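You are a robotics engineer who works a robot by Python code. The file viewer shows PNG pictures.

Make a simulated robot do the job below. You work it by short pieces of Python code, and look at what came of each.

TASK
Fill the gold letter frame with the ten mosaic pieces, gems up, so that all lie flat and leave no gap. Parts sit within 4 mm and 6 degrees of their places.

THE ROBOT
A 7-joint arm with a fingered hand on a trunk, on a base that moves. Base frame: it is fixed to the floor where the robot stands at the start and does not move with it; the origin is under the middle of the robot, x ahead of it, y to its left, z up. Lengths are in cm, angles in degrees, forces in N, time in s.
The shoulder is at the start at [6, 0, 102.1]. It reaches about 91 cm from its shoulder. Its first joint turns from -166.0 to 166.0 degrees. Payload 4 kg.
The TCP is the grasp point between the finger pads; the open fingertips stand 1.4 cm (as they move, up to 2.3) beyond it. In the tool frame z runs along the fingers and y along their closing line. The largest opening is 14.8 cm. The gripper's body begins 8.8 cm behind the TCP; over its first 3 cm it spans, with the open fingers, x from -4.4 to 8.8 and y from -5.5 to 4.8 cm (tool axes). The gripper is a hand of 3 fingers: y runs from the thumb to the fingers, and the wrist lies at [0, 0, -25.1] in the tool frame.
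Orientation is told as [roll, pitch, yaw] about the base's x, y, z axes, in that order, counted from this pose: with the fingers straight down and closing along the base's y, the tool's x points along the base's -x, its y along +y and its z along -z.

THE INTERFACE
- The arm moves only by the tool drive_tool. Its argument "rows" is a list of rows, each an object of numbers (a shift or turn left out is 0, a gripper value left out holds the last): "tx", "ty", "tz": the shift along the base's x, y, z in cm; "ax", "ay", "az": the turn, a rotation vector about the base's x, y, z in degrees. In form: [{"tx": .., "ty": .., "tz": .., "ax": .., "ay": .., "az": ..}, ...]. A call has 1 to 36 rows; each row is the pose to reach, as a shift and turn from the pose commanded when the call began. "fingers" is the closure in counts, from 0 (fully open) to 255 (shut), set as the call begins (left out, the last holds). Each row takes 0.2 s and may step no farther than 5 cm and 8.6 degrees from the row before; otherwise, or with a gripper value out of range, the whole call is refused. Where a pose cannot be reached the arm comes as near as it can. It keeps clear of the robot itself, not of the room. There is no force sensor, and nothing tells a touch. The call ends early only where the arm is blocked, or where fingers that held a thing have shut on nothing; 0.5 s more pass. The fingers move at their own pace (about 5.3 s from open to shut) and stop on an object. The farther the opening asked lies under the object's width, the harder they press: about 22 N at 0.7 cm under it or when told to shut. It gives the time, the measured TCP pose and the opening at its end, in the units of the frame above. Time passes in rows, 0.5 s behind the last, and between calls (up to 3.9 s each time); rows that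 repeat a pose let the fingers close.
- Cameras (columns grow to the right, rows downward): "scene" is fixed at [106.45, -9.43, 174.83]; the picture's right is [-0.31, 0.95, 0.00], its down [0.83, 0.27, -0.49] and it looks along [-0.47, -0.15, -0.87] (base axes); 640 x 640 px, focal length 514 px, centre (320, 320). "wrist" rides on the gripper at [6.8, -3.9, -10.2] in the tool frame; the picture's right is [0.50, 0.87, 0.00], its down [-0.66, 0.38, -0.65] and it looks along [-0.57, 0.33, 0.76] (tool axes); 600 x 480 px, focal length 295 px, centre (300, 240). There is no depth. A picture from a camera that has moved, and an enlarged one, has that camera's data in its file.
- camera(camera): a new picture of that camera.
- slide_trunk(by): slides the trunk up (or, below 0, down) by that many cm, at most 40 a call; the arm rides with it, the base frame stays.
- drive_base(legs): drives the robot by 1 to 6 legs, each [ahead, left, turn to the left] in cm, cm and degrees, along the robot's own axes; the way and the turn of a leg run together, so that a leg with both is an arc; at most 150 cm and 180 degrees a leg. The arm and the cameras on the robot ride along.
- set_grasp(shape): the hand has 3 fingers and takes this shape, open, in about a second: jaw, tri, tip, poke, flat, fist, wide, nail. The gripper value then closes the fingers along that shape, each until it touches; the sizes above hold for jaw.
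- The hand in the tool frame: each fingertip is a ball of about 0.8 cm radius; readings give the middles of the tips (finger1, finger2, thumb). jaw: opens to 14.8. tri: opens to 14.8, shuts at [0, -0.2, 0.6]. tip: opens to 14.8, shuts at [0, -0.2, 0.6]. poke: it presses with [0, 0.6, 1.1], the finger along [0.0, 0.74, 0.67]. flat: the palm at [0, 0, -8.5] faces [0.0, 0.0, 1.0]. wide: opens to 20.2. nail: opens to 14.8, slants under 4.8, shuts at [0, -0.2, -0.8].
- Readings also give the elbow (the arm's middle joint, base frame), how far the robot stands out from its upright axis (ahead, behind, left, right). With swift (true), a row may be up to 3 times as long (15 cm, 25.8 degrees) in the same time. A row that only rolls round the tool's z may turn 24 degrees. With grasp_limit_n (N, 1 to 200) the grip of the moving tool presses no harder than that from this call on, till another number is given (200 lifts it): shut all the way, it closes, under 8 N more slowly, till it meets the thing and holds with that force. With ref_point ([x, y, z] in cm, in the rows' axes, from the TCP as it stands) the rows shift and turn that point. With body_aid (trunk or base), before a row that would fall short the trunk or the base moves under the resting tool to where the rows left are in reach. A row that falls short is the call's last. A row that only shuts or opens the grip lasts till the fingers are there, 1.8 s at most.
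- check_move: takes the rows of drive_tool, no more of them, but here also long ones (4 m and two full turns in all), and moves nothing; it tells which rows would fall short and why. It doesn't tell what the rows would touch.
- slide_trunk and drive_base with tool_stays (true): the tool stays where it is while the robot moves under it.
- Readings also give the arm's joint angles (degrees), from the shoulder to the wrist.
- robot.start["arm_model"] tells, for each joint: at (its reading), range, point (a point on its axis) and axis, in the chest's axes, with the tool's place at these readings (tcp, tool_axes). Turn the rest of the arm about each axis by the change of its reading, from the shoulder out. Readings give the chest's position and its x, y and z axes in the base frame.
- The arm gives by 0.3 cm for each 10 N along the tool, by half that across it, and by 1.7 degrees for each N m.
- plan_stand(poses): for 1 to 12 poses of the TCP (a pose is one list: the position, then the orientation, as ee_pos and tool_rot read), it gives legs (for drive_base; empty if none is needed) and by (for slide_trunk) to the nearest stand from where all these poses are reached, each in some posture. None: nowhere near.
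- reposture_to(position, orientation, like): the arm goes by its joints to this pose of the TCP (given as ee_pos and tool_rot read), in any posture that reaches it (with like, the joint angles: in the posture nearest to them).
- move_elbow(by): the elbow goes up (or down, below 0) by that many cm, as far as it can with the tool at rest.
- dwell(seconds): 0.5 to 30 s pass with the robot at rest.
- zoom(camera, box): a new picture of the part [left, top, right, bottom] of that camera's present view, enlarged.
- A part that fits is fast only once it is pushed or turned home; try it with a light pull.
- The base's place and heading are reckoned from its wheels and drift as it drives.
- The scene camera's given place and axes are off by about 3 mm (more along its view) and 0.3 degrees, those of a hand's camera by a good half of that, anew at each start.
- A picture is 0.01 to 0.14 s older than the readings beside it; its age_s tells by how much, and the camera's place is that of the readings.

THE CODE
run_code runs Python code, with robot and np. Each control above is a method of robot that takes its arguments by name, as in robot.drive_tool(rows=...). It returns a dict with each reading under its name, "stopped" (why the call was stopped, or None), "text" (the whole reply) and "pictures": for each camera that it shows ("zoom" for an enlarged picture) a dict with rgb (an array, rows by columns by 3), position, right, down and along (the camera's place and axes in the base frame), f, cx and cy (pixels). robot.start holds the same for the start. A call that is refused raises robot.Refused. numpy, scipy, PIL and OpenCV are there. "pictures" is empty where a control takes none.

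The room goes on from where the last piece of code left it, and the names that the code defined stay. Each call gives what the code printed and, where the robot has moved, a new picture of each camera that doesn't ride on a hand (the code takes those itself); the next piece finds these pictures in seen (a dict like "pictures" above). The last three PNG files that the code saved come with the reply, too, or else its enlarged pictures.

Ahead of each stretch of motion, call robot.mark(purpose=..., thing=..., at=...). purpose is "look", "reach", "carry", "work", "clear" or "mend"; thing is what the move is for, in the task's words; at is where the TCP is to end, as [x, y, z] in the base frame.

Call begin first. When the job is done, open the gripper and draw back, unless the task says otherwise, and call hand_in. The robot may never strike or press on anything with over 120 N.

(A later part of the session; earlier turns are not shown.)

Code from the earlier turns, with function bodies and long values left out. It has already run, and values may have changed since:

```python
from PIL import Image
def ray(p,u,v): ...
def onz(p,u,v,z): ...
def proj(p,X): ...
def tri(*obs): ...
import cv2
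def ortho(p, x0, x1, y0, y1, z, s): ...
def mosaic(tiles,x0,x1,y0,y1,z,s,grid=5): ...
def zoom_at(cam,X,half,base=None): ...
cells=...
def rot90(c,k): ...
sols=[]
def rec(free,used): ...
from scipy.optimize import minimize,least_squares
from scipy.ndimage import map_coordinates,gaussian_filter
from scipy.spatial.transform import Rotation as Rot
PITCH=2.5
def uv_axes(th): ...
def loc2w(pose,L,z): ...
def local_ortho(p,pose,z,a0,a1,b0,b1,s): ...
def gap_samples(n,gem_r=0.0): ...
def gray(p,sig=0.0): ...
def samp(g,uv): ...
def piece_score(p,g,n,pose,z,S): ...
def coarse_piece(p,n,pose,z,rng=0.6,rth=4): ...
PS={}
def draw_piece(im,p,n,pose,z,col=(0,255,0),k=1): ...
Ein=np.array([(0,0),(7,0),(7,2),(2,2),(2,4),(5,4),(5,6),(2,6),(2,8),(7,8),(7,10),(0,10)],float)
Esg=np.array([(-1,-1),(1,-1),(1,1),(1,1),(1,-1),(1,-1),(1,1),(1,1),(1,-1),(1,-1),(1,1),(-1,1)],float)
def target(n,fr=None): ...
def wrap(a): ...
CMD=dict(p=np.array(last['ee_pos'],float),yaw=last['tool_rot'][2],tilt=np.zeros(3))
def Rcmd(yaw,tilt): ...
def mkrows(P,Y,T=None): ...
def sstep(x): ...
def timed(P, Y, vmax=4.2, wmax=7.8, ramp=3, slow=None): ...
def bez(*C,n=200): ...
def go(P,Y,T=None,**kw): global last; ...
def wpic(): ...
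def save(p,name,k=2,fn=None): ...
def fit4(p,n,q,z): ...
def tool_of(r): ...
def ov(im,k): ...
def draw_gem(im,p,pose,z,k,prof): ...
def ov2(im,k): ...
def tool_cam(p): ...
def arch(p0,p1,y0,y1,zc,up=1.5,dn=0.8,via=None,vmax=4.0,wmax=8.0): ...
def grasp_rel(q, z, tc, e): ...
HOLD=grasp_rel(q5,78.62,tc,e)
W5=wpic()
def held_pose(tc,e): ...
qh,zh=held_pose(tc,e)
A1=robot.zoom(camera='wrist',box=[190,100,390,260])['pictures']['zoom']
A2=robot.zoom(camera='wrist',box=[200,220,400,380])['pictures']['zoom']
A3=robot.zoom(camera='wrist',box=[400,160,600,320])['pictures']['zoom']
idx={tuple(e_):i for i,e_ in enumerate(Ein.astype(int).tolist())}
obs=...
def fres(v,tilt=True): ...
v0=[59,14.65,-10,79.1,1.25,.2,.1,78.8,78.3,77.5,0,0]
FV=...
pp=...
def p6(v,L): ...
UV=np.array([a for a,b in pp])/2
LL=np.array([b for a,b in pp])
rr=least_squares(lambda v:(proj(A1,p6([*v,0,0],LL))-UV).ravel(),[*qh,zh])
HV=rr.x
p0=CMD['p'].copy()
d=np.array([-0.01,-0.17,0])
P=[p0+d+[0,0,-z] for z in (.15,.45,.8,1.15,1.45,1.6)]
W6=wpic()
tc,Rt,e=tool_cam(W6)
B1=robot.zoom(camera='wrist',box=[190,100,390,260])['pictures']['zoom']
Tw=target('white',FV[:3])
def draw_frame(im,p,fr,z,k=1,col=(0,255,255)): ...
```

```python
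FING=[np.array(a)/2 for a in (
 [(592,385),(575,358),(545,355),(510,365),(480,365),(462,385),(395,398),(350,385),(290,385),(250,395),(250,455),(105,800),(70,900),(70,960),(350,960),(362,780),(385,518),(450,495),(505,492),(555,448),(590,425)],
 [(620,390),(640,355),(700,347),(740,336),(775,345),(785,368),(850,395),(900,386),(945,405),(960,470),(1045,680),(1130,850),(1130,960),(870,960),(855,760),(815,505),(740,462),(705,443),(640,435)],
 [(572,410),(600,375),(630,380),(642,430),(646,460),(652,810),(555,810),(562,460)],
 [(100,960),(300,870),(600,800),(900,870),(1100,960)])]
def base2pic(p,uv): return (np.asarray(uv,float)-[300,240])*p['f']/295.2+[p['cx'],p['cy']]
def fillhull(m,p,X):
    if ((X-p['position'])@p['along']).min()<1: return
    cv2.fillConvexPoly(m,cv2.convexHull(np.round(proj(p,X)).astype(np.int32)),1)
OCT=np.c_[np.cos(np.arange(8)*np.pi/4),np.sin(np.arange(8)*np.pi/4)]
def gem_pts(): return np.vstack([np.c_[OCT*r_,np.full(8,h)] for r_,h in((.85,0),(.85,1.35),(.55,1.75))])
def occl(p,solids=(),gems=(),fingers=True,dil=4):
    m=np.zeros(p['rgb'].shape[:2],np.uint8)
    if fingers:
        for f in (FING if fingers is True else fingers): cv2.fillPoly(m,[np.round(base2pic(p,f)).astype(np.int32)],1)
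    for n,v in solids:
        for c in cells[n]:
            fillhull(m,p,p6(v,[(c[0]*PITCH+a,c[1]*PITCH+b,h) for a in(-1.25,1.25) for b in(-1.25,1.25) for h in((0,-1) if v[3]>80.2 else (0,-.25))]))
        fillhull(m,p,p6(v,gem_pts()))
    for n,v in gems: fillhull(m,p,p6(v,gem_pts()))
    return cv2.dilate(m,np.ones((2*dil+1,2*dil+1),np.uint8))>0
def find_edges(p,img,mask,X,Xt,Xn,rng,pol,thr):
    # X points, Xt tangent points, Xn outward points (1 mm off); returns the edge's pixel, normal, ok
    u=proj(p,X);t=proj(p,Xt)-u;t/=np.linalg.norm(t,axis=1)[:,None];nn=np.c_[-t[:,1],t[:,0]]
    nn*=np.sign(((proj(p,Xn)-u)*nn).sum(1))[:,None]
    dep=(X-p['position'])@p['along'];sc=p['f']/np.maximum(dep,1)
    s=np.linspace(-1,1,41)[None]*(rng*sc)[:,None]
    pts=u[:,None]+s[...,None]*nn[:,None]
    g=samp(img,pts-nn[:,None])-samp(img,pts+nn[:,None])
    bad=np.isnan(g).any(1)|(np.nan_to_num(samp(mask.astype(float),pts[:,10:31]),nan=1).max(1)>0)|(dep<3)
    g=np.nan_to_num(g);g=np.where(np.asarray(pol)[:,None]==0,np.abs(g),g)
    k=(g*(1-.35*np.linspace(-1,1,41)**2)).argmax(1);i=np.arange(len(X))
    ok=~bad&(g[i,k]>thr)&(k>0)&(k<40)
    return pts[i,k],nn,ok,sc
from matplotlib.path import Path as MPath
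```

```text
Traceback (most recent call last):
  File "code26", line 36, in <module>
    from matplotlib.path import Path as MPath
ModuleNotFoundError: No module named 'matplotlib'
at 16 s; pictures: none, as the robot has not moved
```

```python
def w2loc(v,X):
    u,w=uv_axes(v[2]);d=np.asarray(X)[...,:2]-v[:2];return np.stack([d@u,d@w],-1)
EOUT=(Ein*PITCH+Esg*1.2).astype(np.float32)
def frame_samples(cam,v):
    c=np.r_[w2loc(v,cam),cam[2]-v[3]];L=[];Tn=[];Nn=[]
    for i in range(12):
        j=(i+1)%12;t=Ein[j]-Ein[i];t/=np.linalg.norm(t);no=np.array([t[1],-t[0]])
        for sgn,cands in((1,[(1.2,0),(1.2,-.78)]),(-1,[(.18,0),(.03,-.21)])):
            a=Ein[i]*PITCH+Esg[i]*cands[0][0];b=Ein[j]*PITCH+Esg[j]*cands[0][0];ln=np.linalg.norm(b-a)
            for s in np.arange(.5,ln-.45,.3):
                best=None
                for off,h in cands:
                    P=np.r_[a+t*s+no*(off-cands[0][0]),h];Q=c+(P-c)*(c[2]/(c[2]-h));o=sgn*(Q[:2]@no)
                    if best is None or o>best[0]: best=(o,P,Q)
                if sgn>0 and best[1][2]<0 and cv2.pointPolygonTest(EOUT,(float(best[2][0]),float(best[2][1])),False)>0: continue
                L.append(best[1]);Tn.append([*t,0]);Nn.append([*(no*sgn),0])
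    return np.array(L),np.array(Tn),np.array(Nn)
def goldness(p):
    a=gaussian_filter(p['rgb'].astype(float),(.8,.8,0));return np.clip((a[...,1]-a[...,2])/(a.sum(2)+15),0.03,.22)
def solve_edges(D,v,free,prior=None,fs=.02):
    def res(x):
        w=v.copy();w[free]=x
        out=[((proj(p,p6(w,L))-e)*nn).sum(1)/sc*wt for p,L,e,nn,sc,wt in D]
        if prior: out.append(prior(w))
        return np.concatenate(out)
    r=least_squares(res,v[free],loss='cauchy',f_scale=fs);w=v.copy();w[free]=r.x
    return w,r.fun
def fit_frame(pics,v,solids=(),fingers=True,free=[0,1,2,3],near=None,rngs=(.5,.3,.15,.1)):
    v=np.array(v,float);G=[goldness(p) for p in pics];M=[occl(p,solids,fingers=fingers) for p in pics]
    for rng in rngs:
        D=[]
        for p,g,m in zip(pics,G,M):
            L,T_,N_=frame_samples(p['position'],v)
            e,nn,ok,sc=find_edges(p,g,m,p6(v,L),p6(v,L+.1*T_),p6(v,L+.1*N_),rng,np.ones(len(L)),.03)
            wt=np.ones(len(L)) if near is None else 1/np.sqrt(1+(np.linalg.norm(p6(v,L)[:,:2]-near[:2],axis=1)/10)**2)
            D.append((p,L[ok],e[ok],nn[ok],sc[ok],wt[ok]))
        v,f=solve_edges(D,v,free,fs=max(.02,rng/5))
    return v,(len(f),round(float(np.median(np.abs(f))),3)),D
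def tile_samples(n,cam,v):
    c=w2loc(v,cam);S=set(cells[n]);L=[];Tn=[];Nn=[];pol=[]
    for ce in cells[n]:
        for sx in(-1,1):
            for sy in(-1,1):
                c0=np.array(ce)*PITCH+[sx*.6,sy*.6]
                for no in((1,0),(-1,0),(0,1),(0,-1)):
                    no_=np.array(no,float);t=np.array([-no[1],no[0]],float)
                    outer=(no[0]==sx or no[1]==sy) and (ce[0]+no[0],ce[1]+no[1]) not in S
                    for s in(-.36,-.18,0,.18,.36):
                        P=c0+no_*.54+t*s;facing=(c-P)@no_>0
                        L.append([*P,-.05 if facing else 0]);Tn.append([*t,0]);Nn.append([*no_,0]);pol.append(0 if outer and not facing else 1)
    return np.array(L),np.array(Tn),np.array(Nn),np.array(pol)
def fit_piece(pics,n,v,solids=(),fingers=True,free=[0,1,2,3],prior=None,rngs=(.3,.2,.1,.06),gems=()):
    v=np.array(v,float);G=[np.log(gray(p,.6)+25) for p in pics]
    for rng in rngs:
        D=[]
        for p,g in zip(pics,G):
            m=occl(p,solids,[(n,v),*gems],fingers=fingers,dil=2)
            L,T_,N_,pol=tile_samples(n,p['position'],v)
            e,nn,ok,sc=find_edges(p,g,m,p6(v,L),p6(v,L+.1*T_),p6(v,L+.1*N_),rng,pol,.1)
            D.append((p,L[ok],e[ok],nn[ok],sc[ok],1.))
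        v,f=solve_edges(D,v,free,prior,fs=max(.015,rng/5))
    return v,(len(f),round(float(np.median(np.abs(f))),3)),D
def draw6(im,p,n,v,k=1,col=(0,255,0)):
    for c in cells[n]:
        for sx in(-.6,.6):
            for sy in(-.6,.6):
                L=np.array(c)*PITCH+[sx,sy]+np.array([[-1,-1],[1,-1],[1,1],[-1,1]])*.54
                cv2.polylines(im,[np.round((proj(p,p6(v,L))*k-.5)*16).astype(np.int32)],True,col,1,cv2.LINE_AA,4)
def draw_pts(im,D,p,k,col=(255,0,255)):
    for d in D:
        e=d[2] if d[0] is p else (d[2]-[d[0]['cx'],d[0]['cy']])*p['f']/d[0]['f']+[p['cx'],p['cy']]
        for u in e: cv2.circle(im,(int(u[0]*k),int(u[1]*k)),1,col,-1)
fv,st,D=fit_frame([A1,A2,A3],[58.8,14.8,-10,79.2,0,0],[('white',np.r_[HV,0,0])],near=HV);print(fv,st,FV[:4],target('white',fv[:3]))
hv,st,D2=fit_piece([A1],'white',[*qh,zh,0,0]);print(hv,st)
hv,st,D2=fit_piece([A1],'white',[*qh,zh,0,0],free=[0,1,2,3,4,5]);print(hv,st)
save(W5,'a.png',2,lambda im,k:(draw_pts(im,D,W5,k),draw_pts(im,D2,W5,k,(0,255,0))))
def wzooms():
    return [robot.zoom(camera='wrist',box=[u,v,u+250,v+200])['pictures']['zoom'] for v in(0,190) for u in(0,175,350)]
ZB=wzooms()
qh,zh=held_pose(tc,e)
fv,st,D=fit_frame(ZB,[*FV[:4],0,0],[('white',np.r_[qh,zh,0,0])],near=HV);print(fv,st,target('white',fv[:3]))
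hv,st,D2=fit_piece([B1],'white',[*qh,zh,0,0],free=[0,1,2,3,4,5]);print(hv,st)
hv,st,D2=fit_piece([B1],'white',[*qh,zh,0,0]);print(hv,st)
```

```text
[ 59.05  14.67 -10.52  79.36   0.     0.  ] (363, 0.009) [ 59.03  14.64 -10.51  79.36] [  62.51   12.76 -100.52]
[  62.5    12.89 -100.92   81.1     0.      0.  ] (55, 0.009)
[  62.5    12.93 -100.62   81.17    0.25   -1.  ] (55, 0.004)
[ 59.06  14.73 -10.46  79.19   0.     0.  ] (565, 0.008) [  62.52   12.82 -100.46]
[  62.49   12.73 -100.9    79.35    0.21   -0.17] (57, 0.003)
[  62.49   12.71 -100.94   79.32    0.      0.  ] (57, 0.005)
at 16 s; pictures: a.png
```

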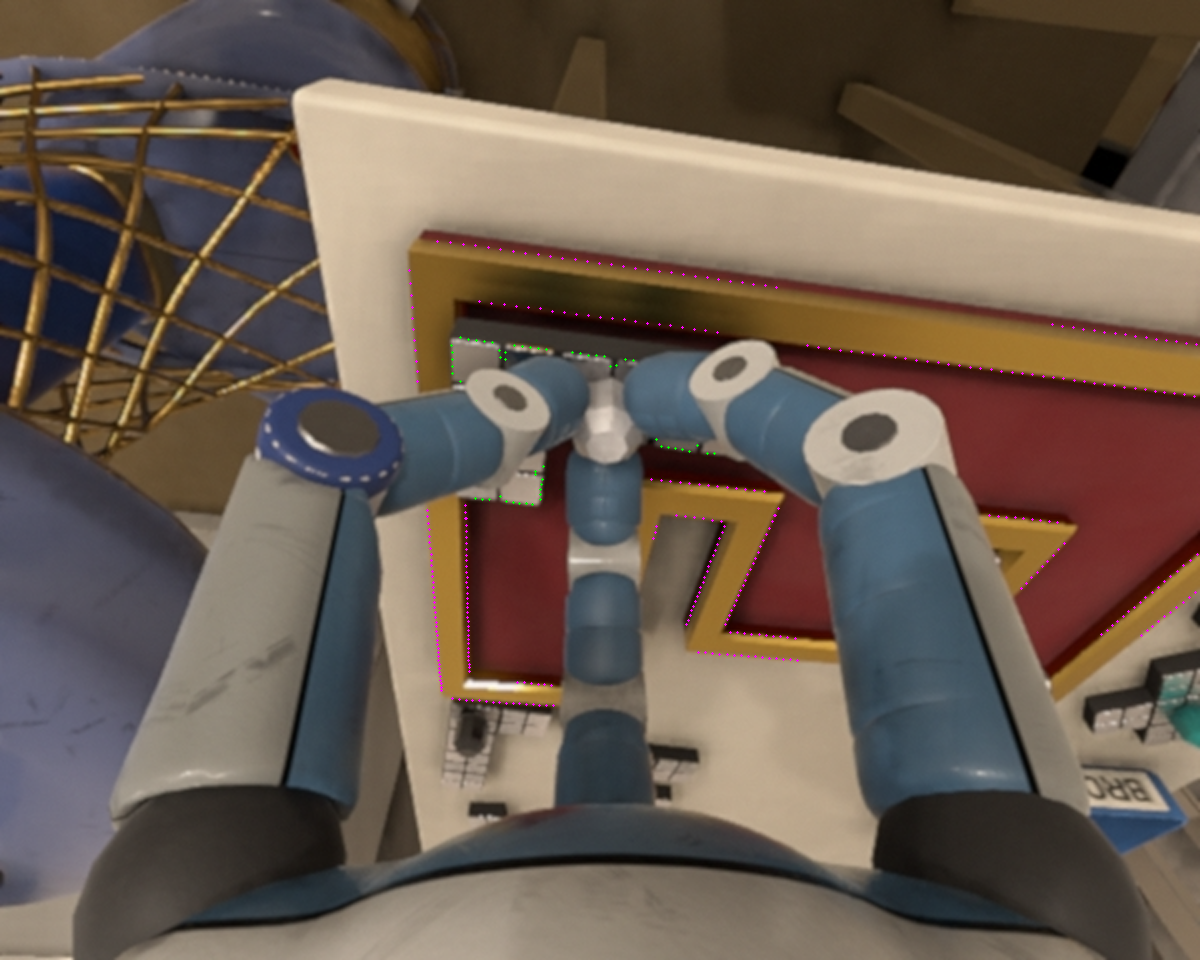

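```python
r=go([CMD['p']+[-0.02,0.1,0]],[CMD['yaw']])
name=lambda n:'mosaic piece with the %s gem'%n
OFFC=np.array([-0.12,0.25])
def release(n,rise=2.6):
    p0=CMD['p'].copy()
    robot.mark(purpose='clear',thing=name(n),at=(p0+[0,0,rise]).round(2).tolist())
    P=[p0+[0,0,z] for z in (0,0,0,.4,1.4,rise)]
    return go(P,[CMD['yaw']]*len(P),fingers=203)
def reach(n,yaw,zc=87,via=None,zh=83.0):
    yaw=PS[n][2]+22.5+45*round((yaw-PS[n][2]-22.5)/45)
    H=np.r_[PS[n][:2]+OFFC,zh]
    P,Y=arch(CMD['p'],H,CMD['yaw'],yaw,zc,up=.3,dn=.3,via=via,vmax=4.5)
    robot.mark(purpose='reach',thing=name(n),at=[*H[:2].round(2).tolist(),80.2])
    return go(P,Y)
FOPEN=[np.array(a)/2 for a in (
 [(548,370),(535,335),(495,325),(455,342),(415,345),(408,365),(320,380),(270,368),(210,378),(188,415),(180,455),(90,810),(70,960),(350,960),(352,780),(345,500),(470,465),(490,432),(535,410)],
 [(660,370),(680,332),(750,325),(800,314),(830,345),(900,372),(970,372),(1010,410),(1025,470),(1130,850),(1130,960),(870,960),(858,700),(858,487),(770,440),(750,424),(680,420)],
 [(565,495),(600,466),(642,490),(652,810),(555,810)],
 [(100,960),(300,870),(600,800),(900,870),(1100,960)])]
def look_piece(n):
    W=wpic();tc,Rt,e=tool_cam(W)
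    q0=np.r_[PS[n][:2]+OFFC+(tc-CMD['p'])[:2],PS[n][2]];z0=78.6+(tc-CMD['p'])[2]
    cen=loc2w(q0,np.mean(cells[n],0)*PITCH,z0)
    Wz=zoom_at('wrist',cen,100,W)
    q,s=coarse_piece(Wz,n,q0,z0,.6,2)
    v,st,D=fit_piece([Wz],n,[*q,z0,0,0],fingers=FOPEN,rngs=(.2,.1,.06))
    print(n,'score',round(s,2),v,st,'rel',v[[0,1,3]]-tc,'dyaw',round(v[2]-e[2],1),'in cmd',CMD['p']+v[[0,1,3]]-tc,'scene',PS[n])
    save(Wz,'a.png',2,lambda im,k:draw6(im,Wz,n,v,k))
    return dict(n=n,G=CMD['p']+v[[0,1,3]]-tc+[0,0,1.63],yaw=CMD['yaw']+((v[2]-e[2])%45-22.5),dth=(v[2]-e[2])-((v[2]-e[2])%45-22.5),s=s,st=st)
PLACED={}
FS=np.array([58.9,14.65,-10,79.1,0,0])
def scene_check(names,out='b.png'):
    global FS
    zs=[zoom_at('scene',loc2w(FS[:3],np.array(c)*PITCH,79.1),53) for c in((1.5,2.5),(5,2.5),(1.5,7.5),(5,7.5))]
    sol=[(n,np.r_[target(n,FS[:3]),FS[3]+.2,0,0]) for n in names]
    fv,st,D=fit_frame(zs,FS,sol,fingers=False,free=[0,1,2]);print('frame',fv,st);FS=fv
    for n in names:
        T=target(n,fv[:3]);z_=zoom_at('scene',loc2w(T,np.mean(cells[n],0)*PITCH,79.3),53)
        q,s=coarse_piece(z_,n,T,fv[3]+.2,.24,2)
        v,st,D=fit_piece([z_],n,[*q,fv[3]+.2,0,0],fingers=False,free=[0,1,2],rngs=(.15,.1))
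        d=w2loc(fv,v)-w2loc(fv,T);PLACED[n]=np.r_[d,wrap(v[2]-T[2])]
        print('  ',n,'du,dv,dth',PLACED[n],st,round(s,2))
    z_=robot.zoom(camera='scene',box=[360,340,540,520])['pictures']['zoom']
    Image.fromarray(np.clip(local_ortho(z_,fv[:3],fv[3]+.2,-3,20.5,-3,28,32)*1.3,0,255).astype(np.uint8)).save(out)
release('white');reach('pink',-72)
LK=look_piece('pink')
scene_check(['white'])
```

```text
rows 1 t 16.7 stopped None cmd [62.2 13.  81.1] -122.5 ee [62.2, 12.77, 81.15] [-0.3, 0.0, -122.7] w 1.46 
   q [-81.1, 35.0, -53.9, 124.2, 43.6, 42.4, 19.7] tips [[1.24, 0.68, 0.44], [-1.18, 0.64, 0.54], [0.01, -1.22, 0.49]] elbow [38.78, 15.49, 128.5]
rows 6 t 19.2 stopped None cmd [62.2 13.  83.7] -122.5 ee [62.32, 12.98, 83.88] [-0.3, 0.1, -122.7] w 3.1 
   q [-84.2, 31.9, -57.7, 123.4, 39.2, 45.4, 23.3] tips [[2.15, 1.19, 0.62], [-1.95, 1.18, 0.61], [-0.01, -2.48, 0.58]] elbow [37.2, 14.88, 129.58]
rows 12 t 22.1 stopped None cmd [ 55.6  -23.01  83.  ] -72.5 ee [55.72, -23.23, 82.95] [0.0, -0.1, -72.6] w 2.98 
   q [-18.2, 23.9, -50.2, 131.0, 30.8, 37.4, -82.8] tips [[2.07, 1.2, 0.59], [-1.95, 1.18, 0.61], [-0.06, -2.36, 0.61]] elbow [44.72, -3.96, 131.8]
pink score 0.24 [ 55.68 -23.25  -5.16  78.68   0.     0.  ] (283, 0.006) rel [ 0.    0.1  -4.15] dyaw 67.5 in cmd [ 55.6  -22.91  78.85] scene [ 55.72 -23.26  -4.95]
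frame [ 58.91  14.69 -10.15  79.1    0.     0.  ] (1435, 0.019)
   white du,dv,dth [-0.08 -0.04 -0.06] (261, 0.009) 0.39
at 22 s; pictures: scene, a.png, b.png
```

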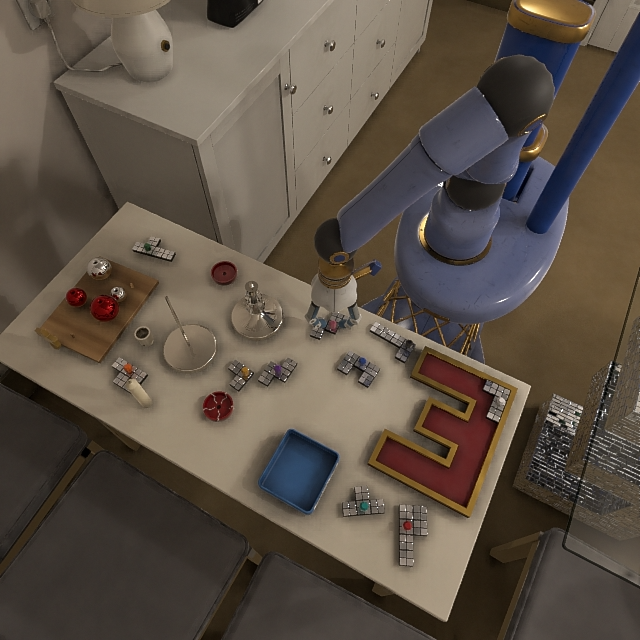

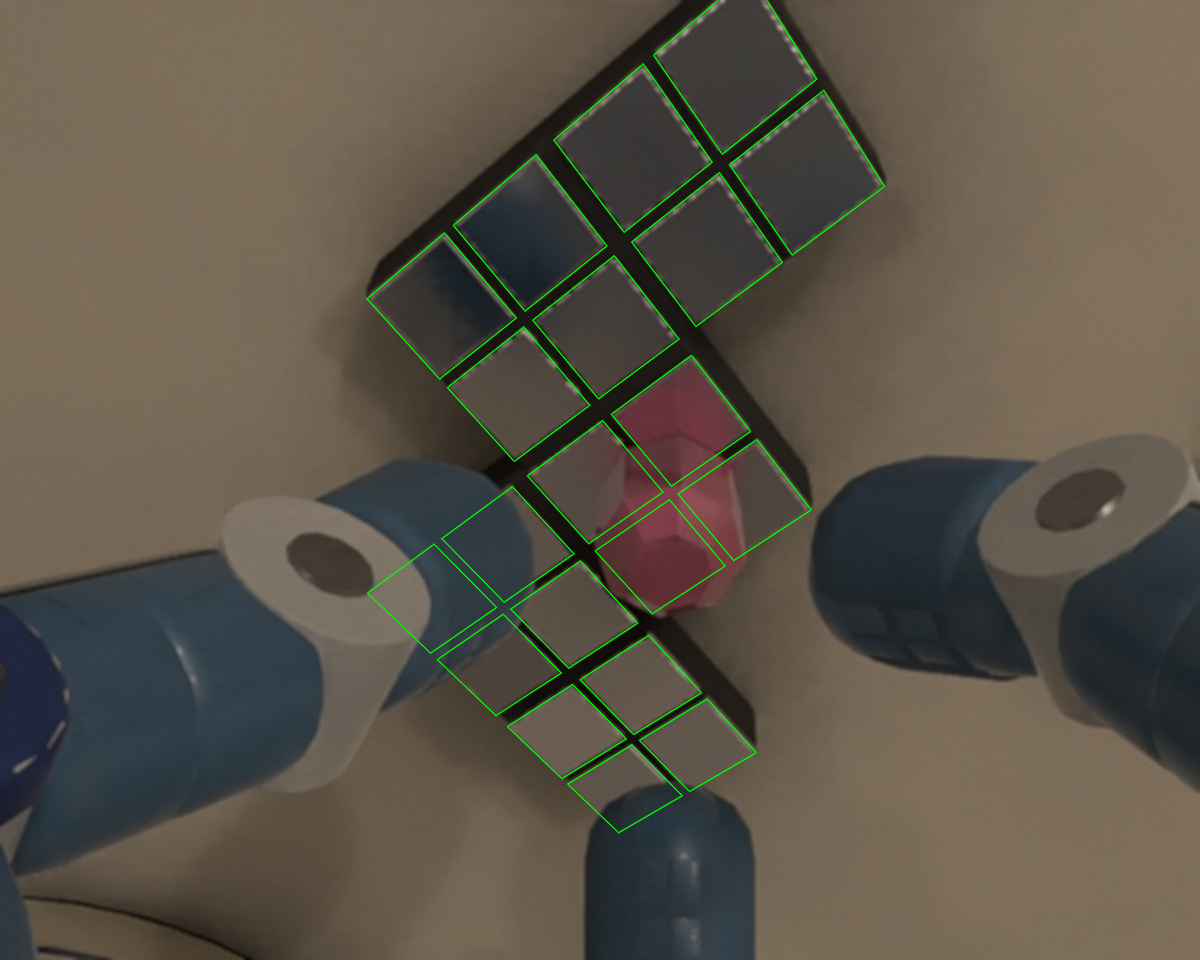

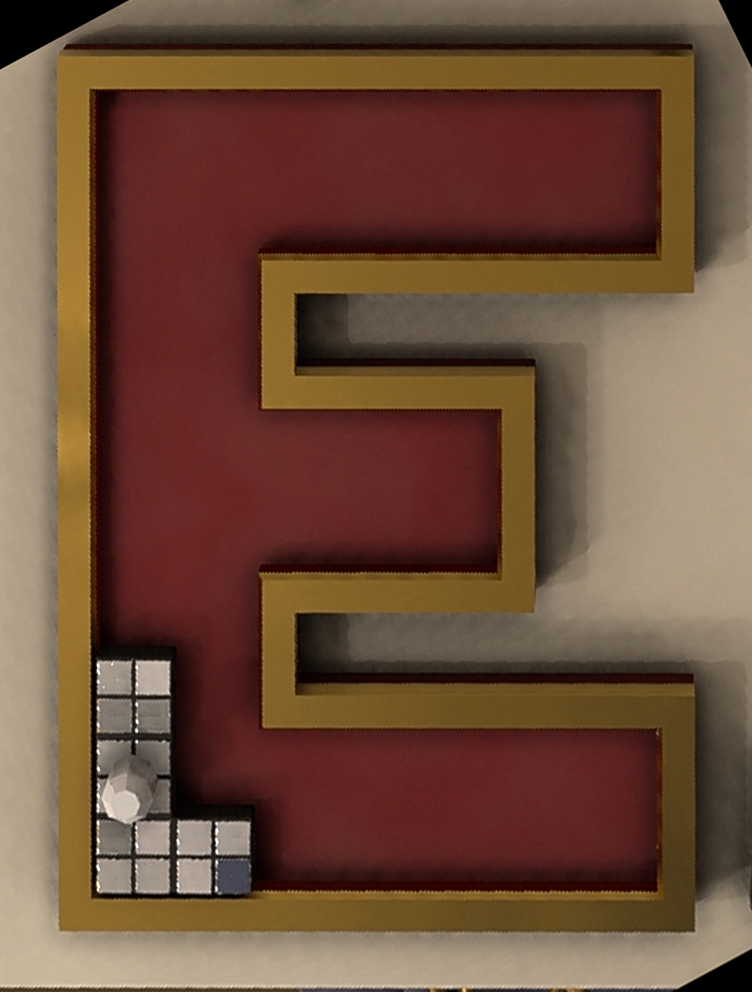

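```python
def grasp(LK,force=15):
    n=LK['n'];p0=CMD['p'].copy();G=LK['G'];y0=CMD['yaw']
    P=[np.r_[p0[:2]+(G-p0)[:2]*a,p0[2]+(G-p0)[2]*b] for a,b in((.6,.25),(1,.62),(1,.9),(1,1))]
    r=go(P,[y0+(LK['yaw']-y0)*a for a in(.6,1,1,1)])
    W=wpic();tc,Rt,e=tool_cam(W)
    q0=np.r_[tc[:2],e[2]+LK['dth']];z0=tc[2]-1.63
    Wz=zoom_at('wrist',loc2w(q0,np.mean(cells[n],0)*PITCH,z0),110,W)
    q,s=coarse_piece(Wz,n,q0,z0,.36,2)
    v,st,D=fit_piece([Wz],n,[*q,z0,0,0],fingers=FOPEN,rngs=(.2,.1,.06))
    d=v[[0,1,3]]-tc+[0,0,1.63];print('at gem',round(s,2),st,d,wrap(v[2]-e[2]))
    if r['stopped'] or s<.1 or st[1]>.02 or np.abs(d).max()>.5:
        save(Wz,'a.png',2,lambda im,k:draw6(im,Wz,n,v,k));raise RuntimeError('piece not where expected')
    r=go([CMD['p']+d]*4,[CMD['yaw']]*4,fingers=255,grasp_limit_n=force)
    assert 1.0<r['width']<1.9 and not r['stopped']
    global HOLD
    HOLD=dict(n=n,d=np.array([-.02,.06,-1.6]),dth=v[2]-e[2])
FW=np.array([59.0,14.68,-10.45,79.3,0,0]);OFFT=np.array([-.15,.15])
def carry(n,turn,zc=87.3,via=None,zh=82.7):
    T=target(n,FW[:3]);y0=CMD['yaw'];y1=T[2]-HOLD['dth']+.1;y1+=360*round((y0+turn-y1)/360)
    P,Y=arch(CMD['p'],np.r_[T[:2]+OFFT,zh],y0,y1,zc,dn=1.6,via=via)
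    robot.mark(purpose='carry',thing=name(n),at=[*T[:2].round(2).tolist(),81.1])
    return go(P,Y)
def look_place(n,out='a.png'):
    W=wpic();tc,Rt,e=tool_cam(W);ZB=wzooms();qh,zh=held_pose(tc,e)
    Wz=zoom_at('wrist',loc2w(qh,np.mean(cells[n],0)*PITCH,zh),110,W)
    def prior(w): return np.r_[(p6(w,[0,0,1.0])[:2]-qh[:2])*.15,(w[3]-zh)*.05,w[4]*.002,w[5]*.002]
    best=None
    for dth in(0,-3,3):
        hv,sth,D2=fit_piece([Wz],n,[qh[0],qh[1],qh[2]+dth,zh,0,0],free=[0,1,2,3,4,5],prior=prior)
        sc_=sth[0]/(sth[1]+.01)
        if best is None or sc_>best[0]: best=(sc_,hv,sth,D2)
    _,hv,sth,D2=best
    f0=FW.copy();sol=[(m,np.r_[target(m,f0[:3]),f0[3]+.2,0,0]) for m in PLACED if m!=n]
    fv,stf,D=fit_frame(ZB,f0,sol+[(n,hv)],near=hv);T=target(n,fv[:3])
    print('tool',tc,e,'\nframe',fv,stf,'\nheld',hv,sth,'rel',hv[[0,1,3]]-tc)
    for m in PLACED:
        Tm=target(m,fv[:3])
        if m!=n and np.linalg.norm(Tm[:2]-T[:2])<9:
            try:
                v,st,_=fit_piece(ZB,m,[*Tm,fv[3]+.2,0,0],[(n,hv)],free=[0,1,2],rngs=(.2,.1,.06),gems=sol)
                if st[0]>25: print('   neighbour',m,w2loc(fv,v)-w2loc(fv,Tm),round(wrap(v[2]-Tm[2]),2),st)
            except Exception as ex: pass
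    bot=p6(hv,[0,0,-1.0]);low=[p6(hv,[c[0]*PITCH,c[1]*PITCH,0])[2]-hv[3] for c in cells[n]]
    d=np.r_[T[:2]-bot[:2],fv[3]+.2-hv[3]];dth=wrap(T[2]-hv[2])
    print('to go',d,'turn',round(dth,2),'offset in frame du,dv',w2loc(fv,bot)-w2loc(fv,T),'cell heights',np.array(low))
    save(W,out,2,lambda im,k:(draw_pts(im,D,W,k),draw_pts(im,D2,W,k,(0,255,0))))
    return dict(n=n,d=d,dth=dth,hv=hv,fv=fv,tc=tc,e=e,Wz=Wz,ok=sth[0]>35 and sth[1]<.015 and stf[0]>150 and stf[1]<.025)
grasp(LK);carry('pink',-95)
LP=look_place('pink')
```

```text
rows 4 t 23.3 stopped None cmd [ 55.6  -22.91  80.48] -72.5 ee [55.66, -22.99, 80.49] [0.0, -0.1, -72.6] w 2.98 
   q [-14.2, 26.9, -45.3, 132.0, 35.5, 33.6, -86.6] tips [[2.07, 1.2, 0.59], [-1.95, 1.18, 0.61], [-0.06, -2.36, 0.61]] elbow [46.29, -4.64, 130.88]
at gem 0.23 (240, 0.006) [ 0.04 -0.13 -0.06] 67.42601385127688
rows 4 t 24.6 stopped None cmd [ 55.65 -23.05  80.42] -72.5 ee [55.67, -23.03, 80.52] [0.0, -0.1, -72.6] w 1.06 
   q [-14.0, 27.0, -45.2, 131.9, 35.6, 33.6, -86.7] tips [[1.09, 0.68, 0.59], [-1.08, 0.74, 0.65], [-0.01, -1.38, 0.62]] elbow [46.46, -4.9, 131.06]
rows 17 t 28.4 stopped None cmd [61.4  8.  82.7] -167.8 ee [61.5, 8.03, 82.64] [0.1, 0.1, -167.6] w 1.11 
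   q [-88.4, 41.4, -71.9, 129.3, 54.4, 50.4, 47.6] tips [[1.15, 0.53, 0.39], [-1.12, 0.54, 0.57], [-0.02, -1.27, 0.53]] elbow [37.23, 18.69, 126.51]
tool [61.5   7.92 82.49] [   0.08    0.15 -167.73] 
frame [ 58.92  14.65 -10.47  79.28   0.     0.  ] (290, 0.011) 
held [  61.56    7.91 -100.56   80.89   -0.52   -1.75] (176, 0.006) rel [ 0.07 -0.01 -1.6 ]
   neighbour white [-0.07 -0.04] -0.22 (365, 0.006)
to go [-0.12 -0.07 -1.4 ] turn 0.09 offset in frame du,dv [-0.09  0.1 ] cell heights [ 0.   -0.08 -0.07 -0.01  0.07]
at 28 s; pictures: scene, a.png
```

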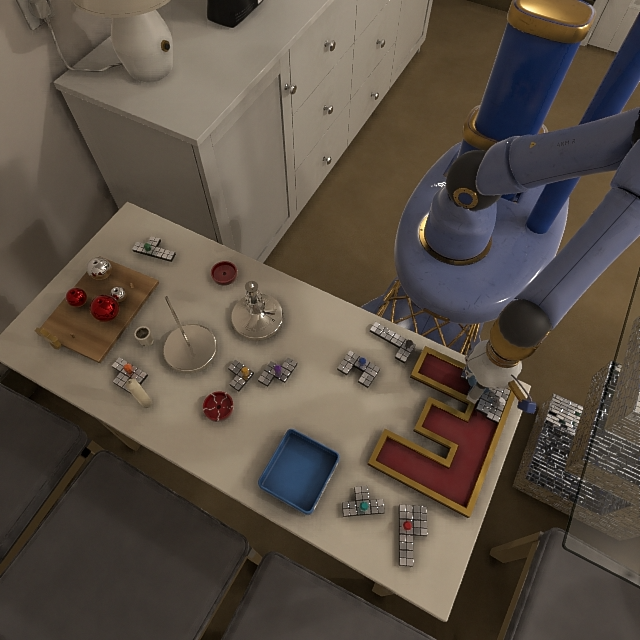

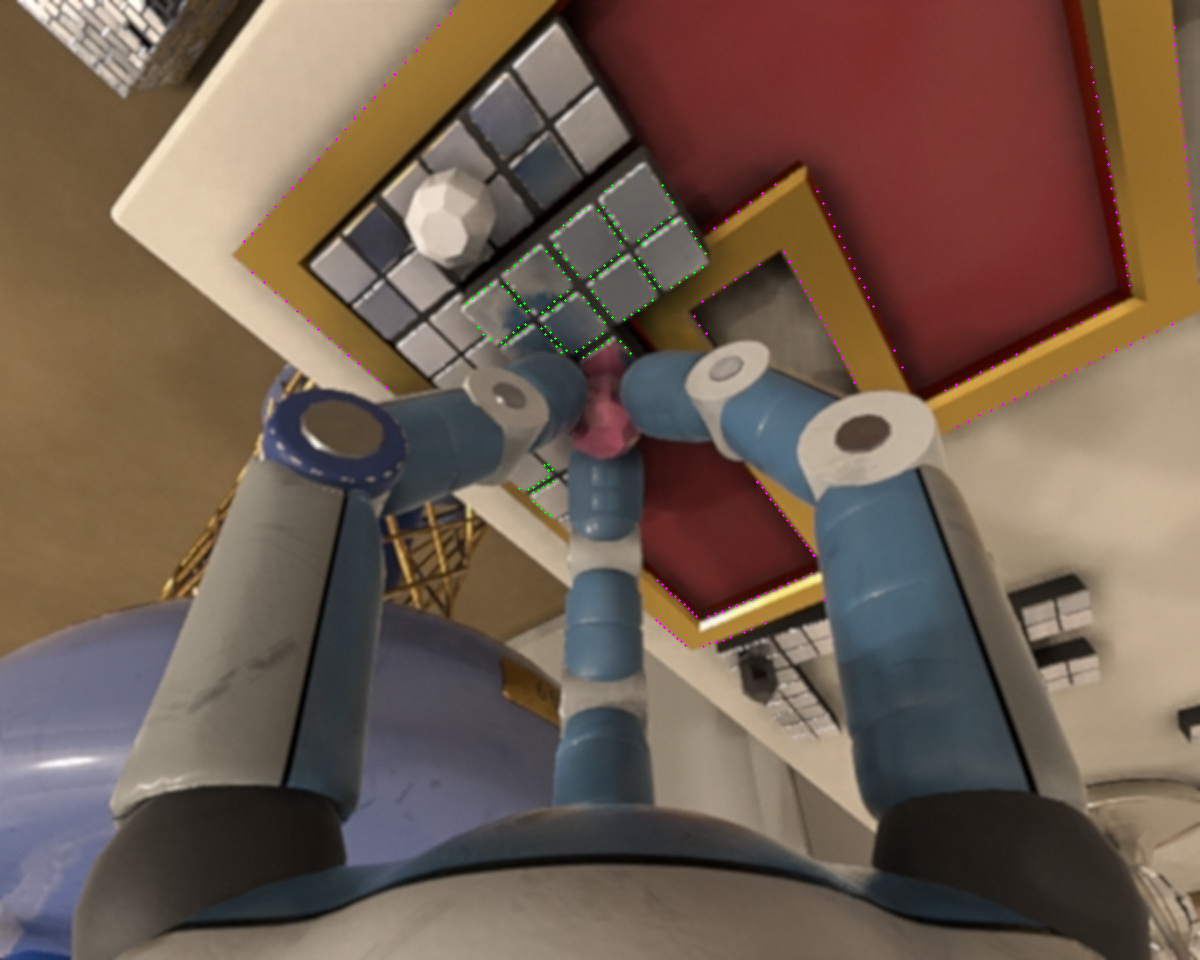

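```python
def lower(LP,bias=(0,0),extra=0.05,tilt=None):
    assert LP['ok'] and np.abs(LP['d'][:2]).max()<.8 and abs(LP['dth'])<6
    u,w=uv_axes(FW[2]);p0=CMD['p'].copy();d=LP['d'].copy();d[:2]+=bias[0]*u+bias[1]*w;dz=d[2]-extra
    fr=(.06,.25,.48,.72,.92,1)
    P=[p0+[d[0],d[1],dz*f] for f in fr]
    return go(P,[CMD['yaw']+LP['dth']]*len(P),None if tilt is None else [np.array(tilt)]*len(P))
lower(LP,(-.03,0))
LQ=look_place('pink')
```

```text
rows 6 t 30.1 stopped None cmd [61.29  7.96 81.25] -167.7 ee [61.34, 7.93, 81.33] [0.1, 0.2, -167.5] w 1.12 
   q [-86.7, 42.1, -69.3, 130.0, 56.6, 48.6, 45.9] tips [[1.15, 0.53, 0.39], [-1.12, 0.54, 0.57], [-0.02, -1.27, 0.53]] elbow [37.92, 18.73, 126.28]
tool [61.46  7.81 81.2 ] [   0.11    0.27 -167.65] 
frame [ 58.99  14.6  -10.5   79.31   0.     0.  ] (272, 0.009) 
held [  61.52    7.8  -100.11   79.59   -0.13   -1.01] (180, 0.003) rel [ 0.07 -0.01 -1.61]
   neighbour white [-0.07 -0.05] -0.17 (344, 0.006)
to go [-0.   -0.03 -0.08] turn -0.39 offset in frame du,dv [-0.03 -0.  ] cell heights [ 0.   -0.04 -0.05  0.    0.05]
at 30 s; pictures: scene, a.png
```

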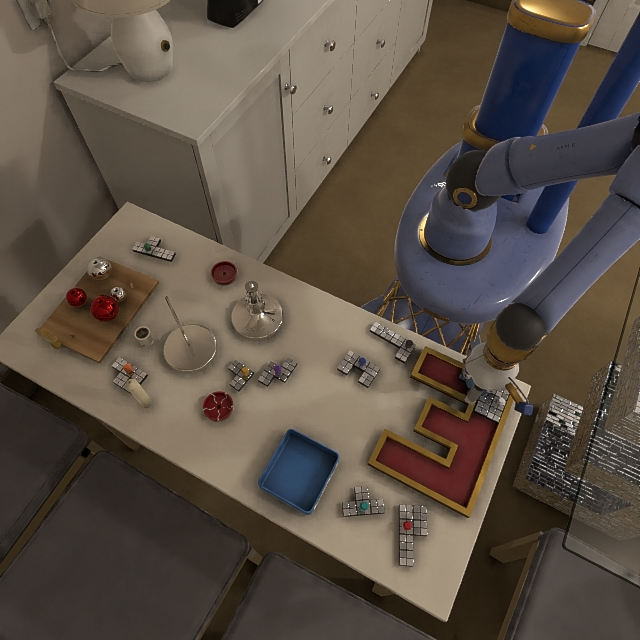

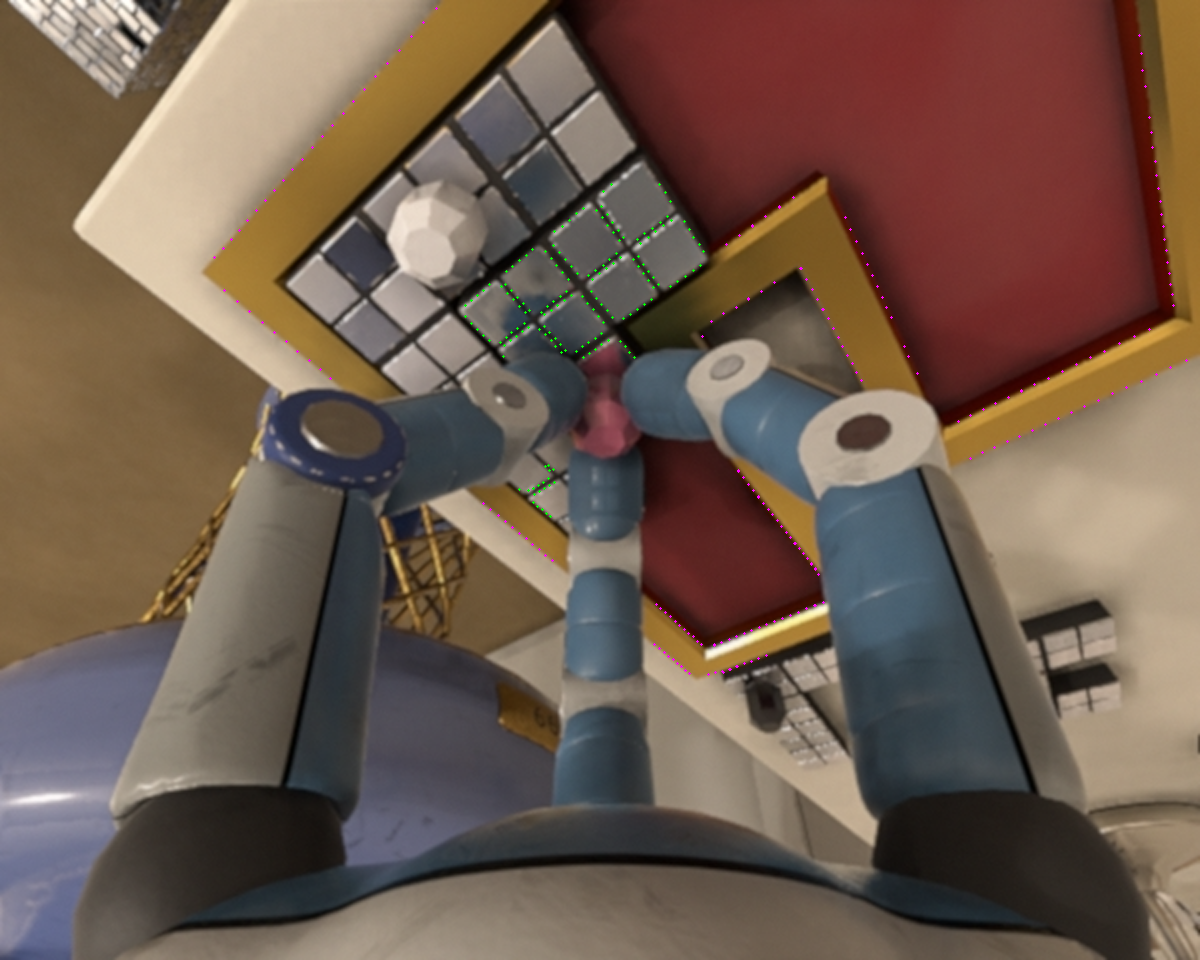

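```python
release('pink');reach('purple',-80)
LK=look_piece('purple')
scene_check(['white','pink'])
```

```text
rows 6 t 32.5 stopped None cmd [61.29  7.96 83.85] -167.7 ee [61.22, 7.81, 83.9] [0.1, 0.2, -167.5] w 2.96 
   q [-90.3, 39.6, -74.3, 129.3, 51.7, 51.3, 49.2] tips [[1.96, 1.06, 0.61], [-2.05, 1.17, 0.61], [-0.03, -2.28, 0.64]] elbow [36.16, 18.04, 127.29]
rows 15 t 36.0 stopped None cmd [ 68.93 -30.5   83.  ] -80.3 ee [69.14, -30.65, 83.06] [0.0, -0.1, -80.3] w 2.96 
   q [-7.5, 43.4, -43.9, 97.8, 36.0, 53.9, -71.0] tips [[1.96, 1.06, 0.61], [-2.05, 1.17, 0.61], [-0.03, -2.28, 0.64]] elbow [53.48, -6.8, 124.92]
purple score 0.23 [ 69.04 -30.62 -13.15  78.67   0.     0.  ] (233, 0.008) rel [ 0.01 -0.06 -4.13] dyaw 67.2 in cmd [ 68.95 -30.56  78.87] scene [ 69.05 -30.75 -12.79]
frame [ 58.91  14.69 -10.16  79.1    0.     0.  ] (1371, 0.019)
   white du,dv,dth [-0.08 -0.04 -0.07] (261, 0.009) 0.38
   pink du,dv,dth [-0.08 -0.01  1.38] (346, 0.009) 0.38
at 36 s; pictures: scene, a.png, b.png
```

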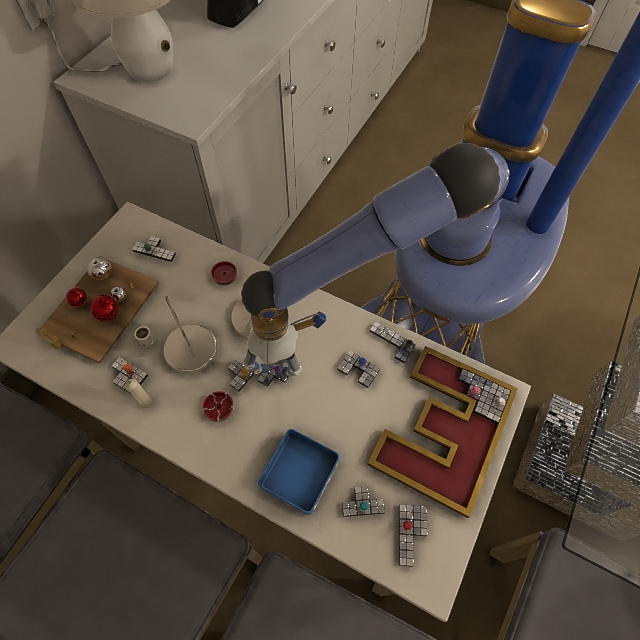

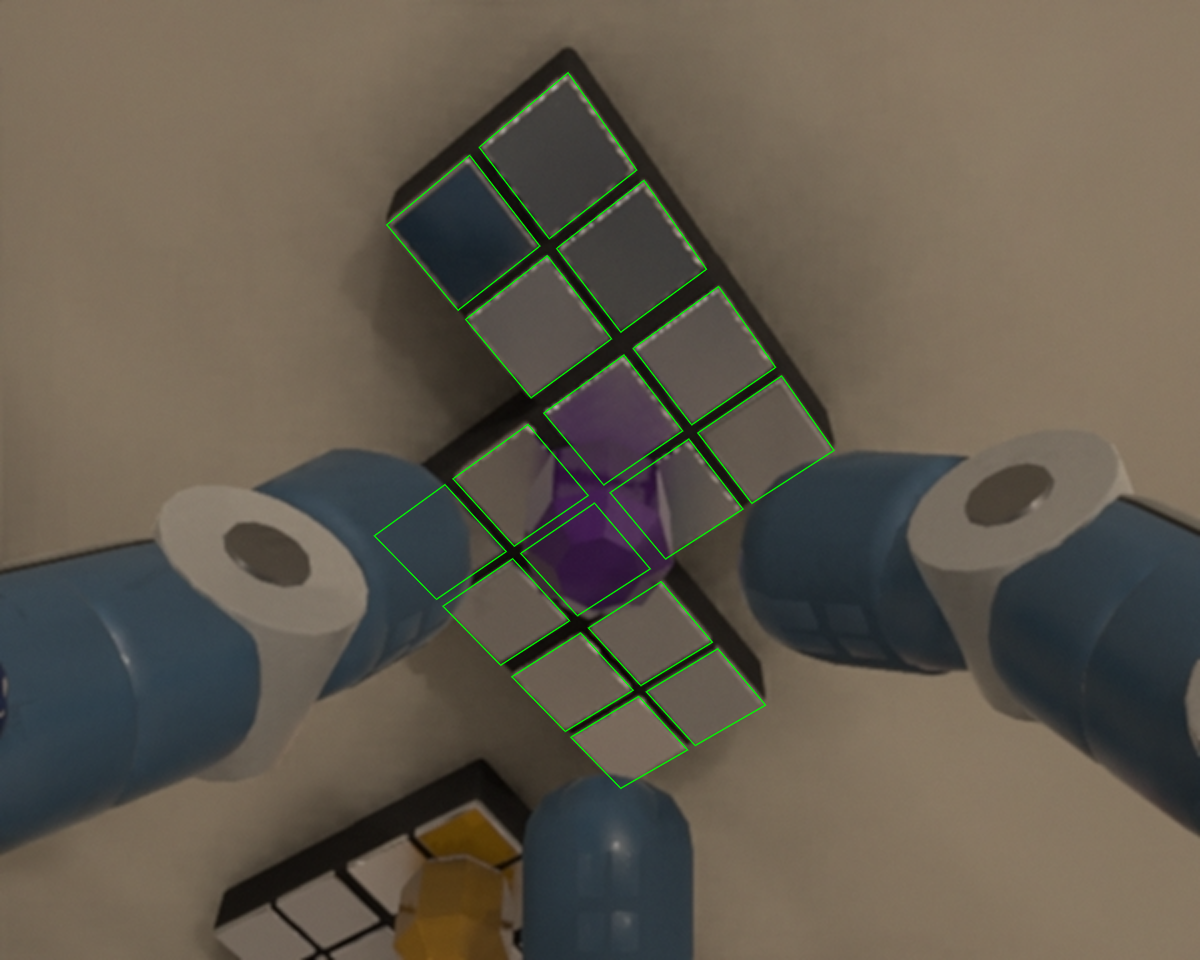

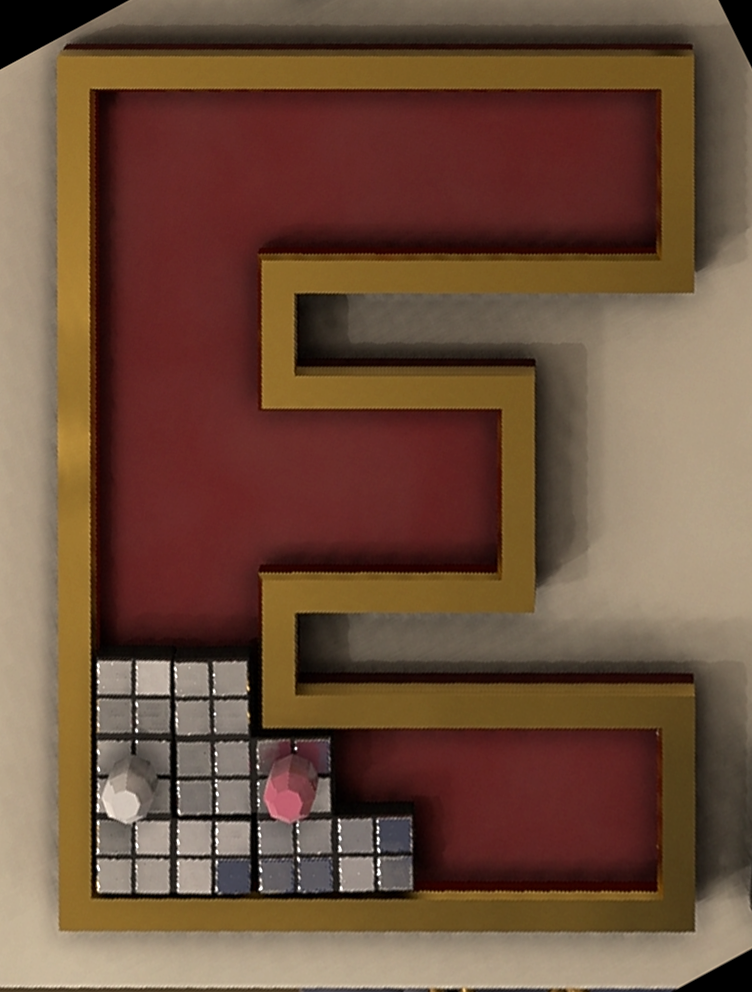

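```python
SOL=sols[1];OFFT=np.array([-.22,.1])
LK['G'][2]-=.05
grasp(LK);carry('purple',-87)
LP=look_place('purple')
```

```text
rows 4 t 37.1 stopped None cmd [ 68.95 -30.56  80.45] -80.6 ee [68.99, -30.56, 80.6] [0.0, -0.1, -80.4] w 2.96 
   q [-6.1, 45.5, -41.8, 98.5, 37.6, 50.9, -72.2] tips [[1.96, 1.06, 0.61], [-2.05, 1.17, 0.61], [-0.03, -2.28, 0.64]] elbow [54.57, -7.74, 124.0]
at gem 0.16 (173, 0.009) [ 0.08 -0.05 -0.02] 67.26329709526371
rows 4 t 39.1 stopped None cmd [ 69.03 -30.61  80.42] -80.6 ee [69.09, -30.65, 80.59] [0.0, -0.1, -80.4] w 1.2 
   q [-6.0, 45.7, -41.7, 98.1, 37.7, 51.0, -72.1] tips [[1.25, 0.76, 0.45], [-1.08, 0.62, 0.43], [-0.06, -1.2, 0.42]] elbow [54.78, -8.07, 123.59]
rows 16 t 42.7 stopped None cmd [59.2   3.26 82.7 ] -167.6 ee [59.26, 3.23, 82.68] [0.2, 0.0, -167.6] w 1.2 
   q [-85.8, 37.3, -74.5, 135.7, 52.9, 46.8, 40.0] tips [[1.25, 0.76, 0.45], [-1.1, 0.75, 0.46], [-0.06, -1.2, 0.42]] elbow [37.78, 16.45, 128.16]
tool [59.29  3.13 82.52] [   0.16    0.09 -167.6 ] 
frame [ 58.81  14.55 -10.53  79.13   0.     0.  ] (199, 0.01) 
held [ 59.4    3.03 -99.08  81.    -0.36  -0.23] (123, 0.006) rel [ 0.11 -0.1  -1.52]
   neighbour pink [-0.13  0.02] 1.31 (430, 0.01)
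to go [-0.19  0.01 -1.67] turn -1.45 offset in frame du,dv [-0.03  0.19] cell heights [ 0.01 -0.01 -0.01  0.01]
at 43 s; pictures: scene, a.png
```

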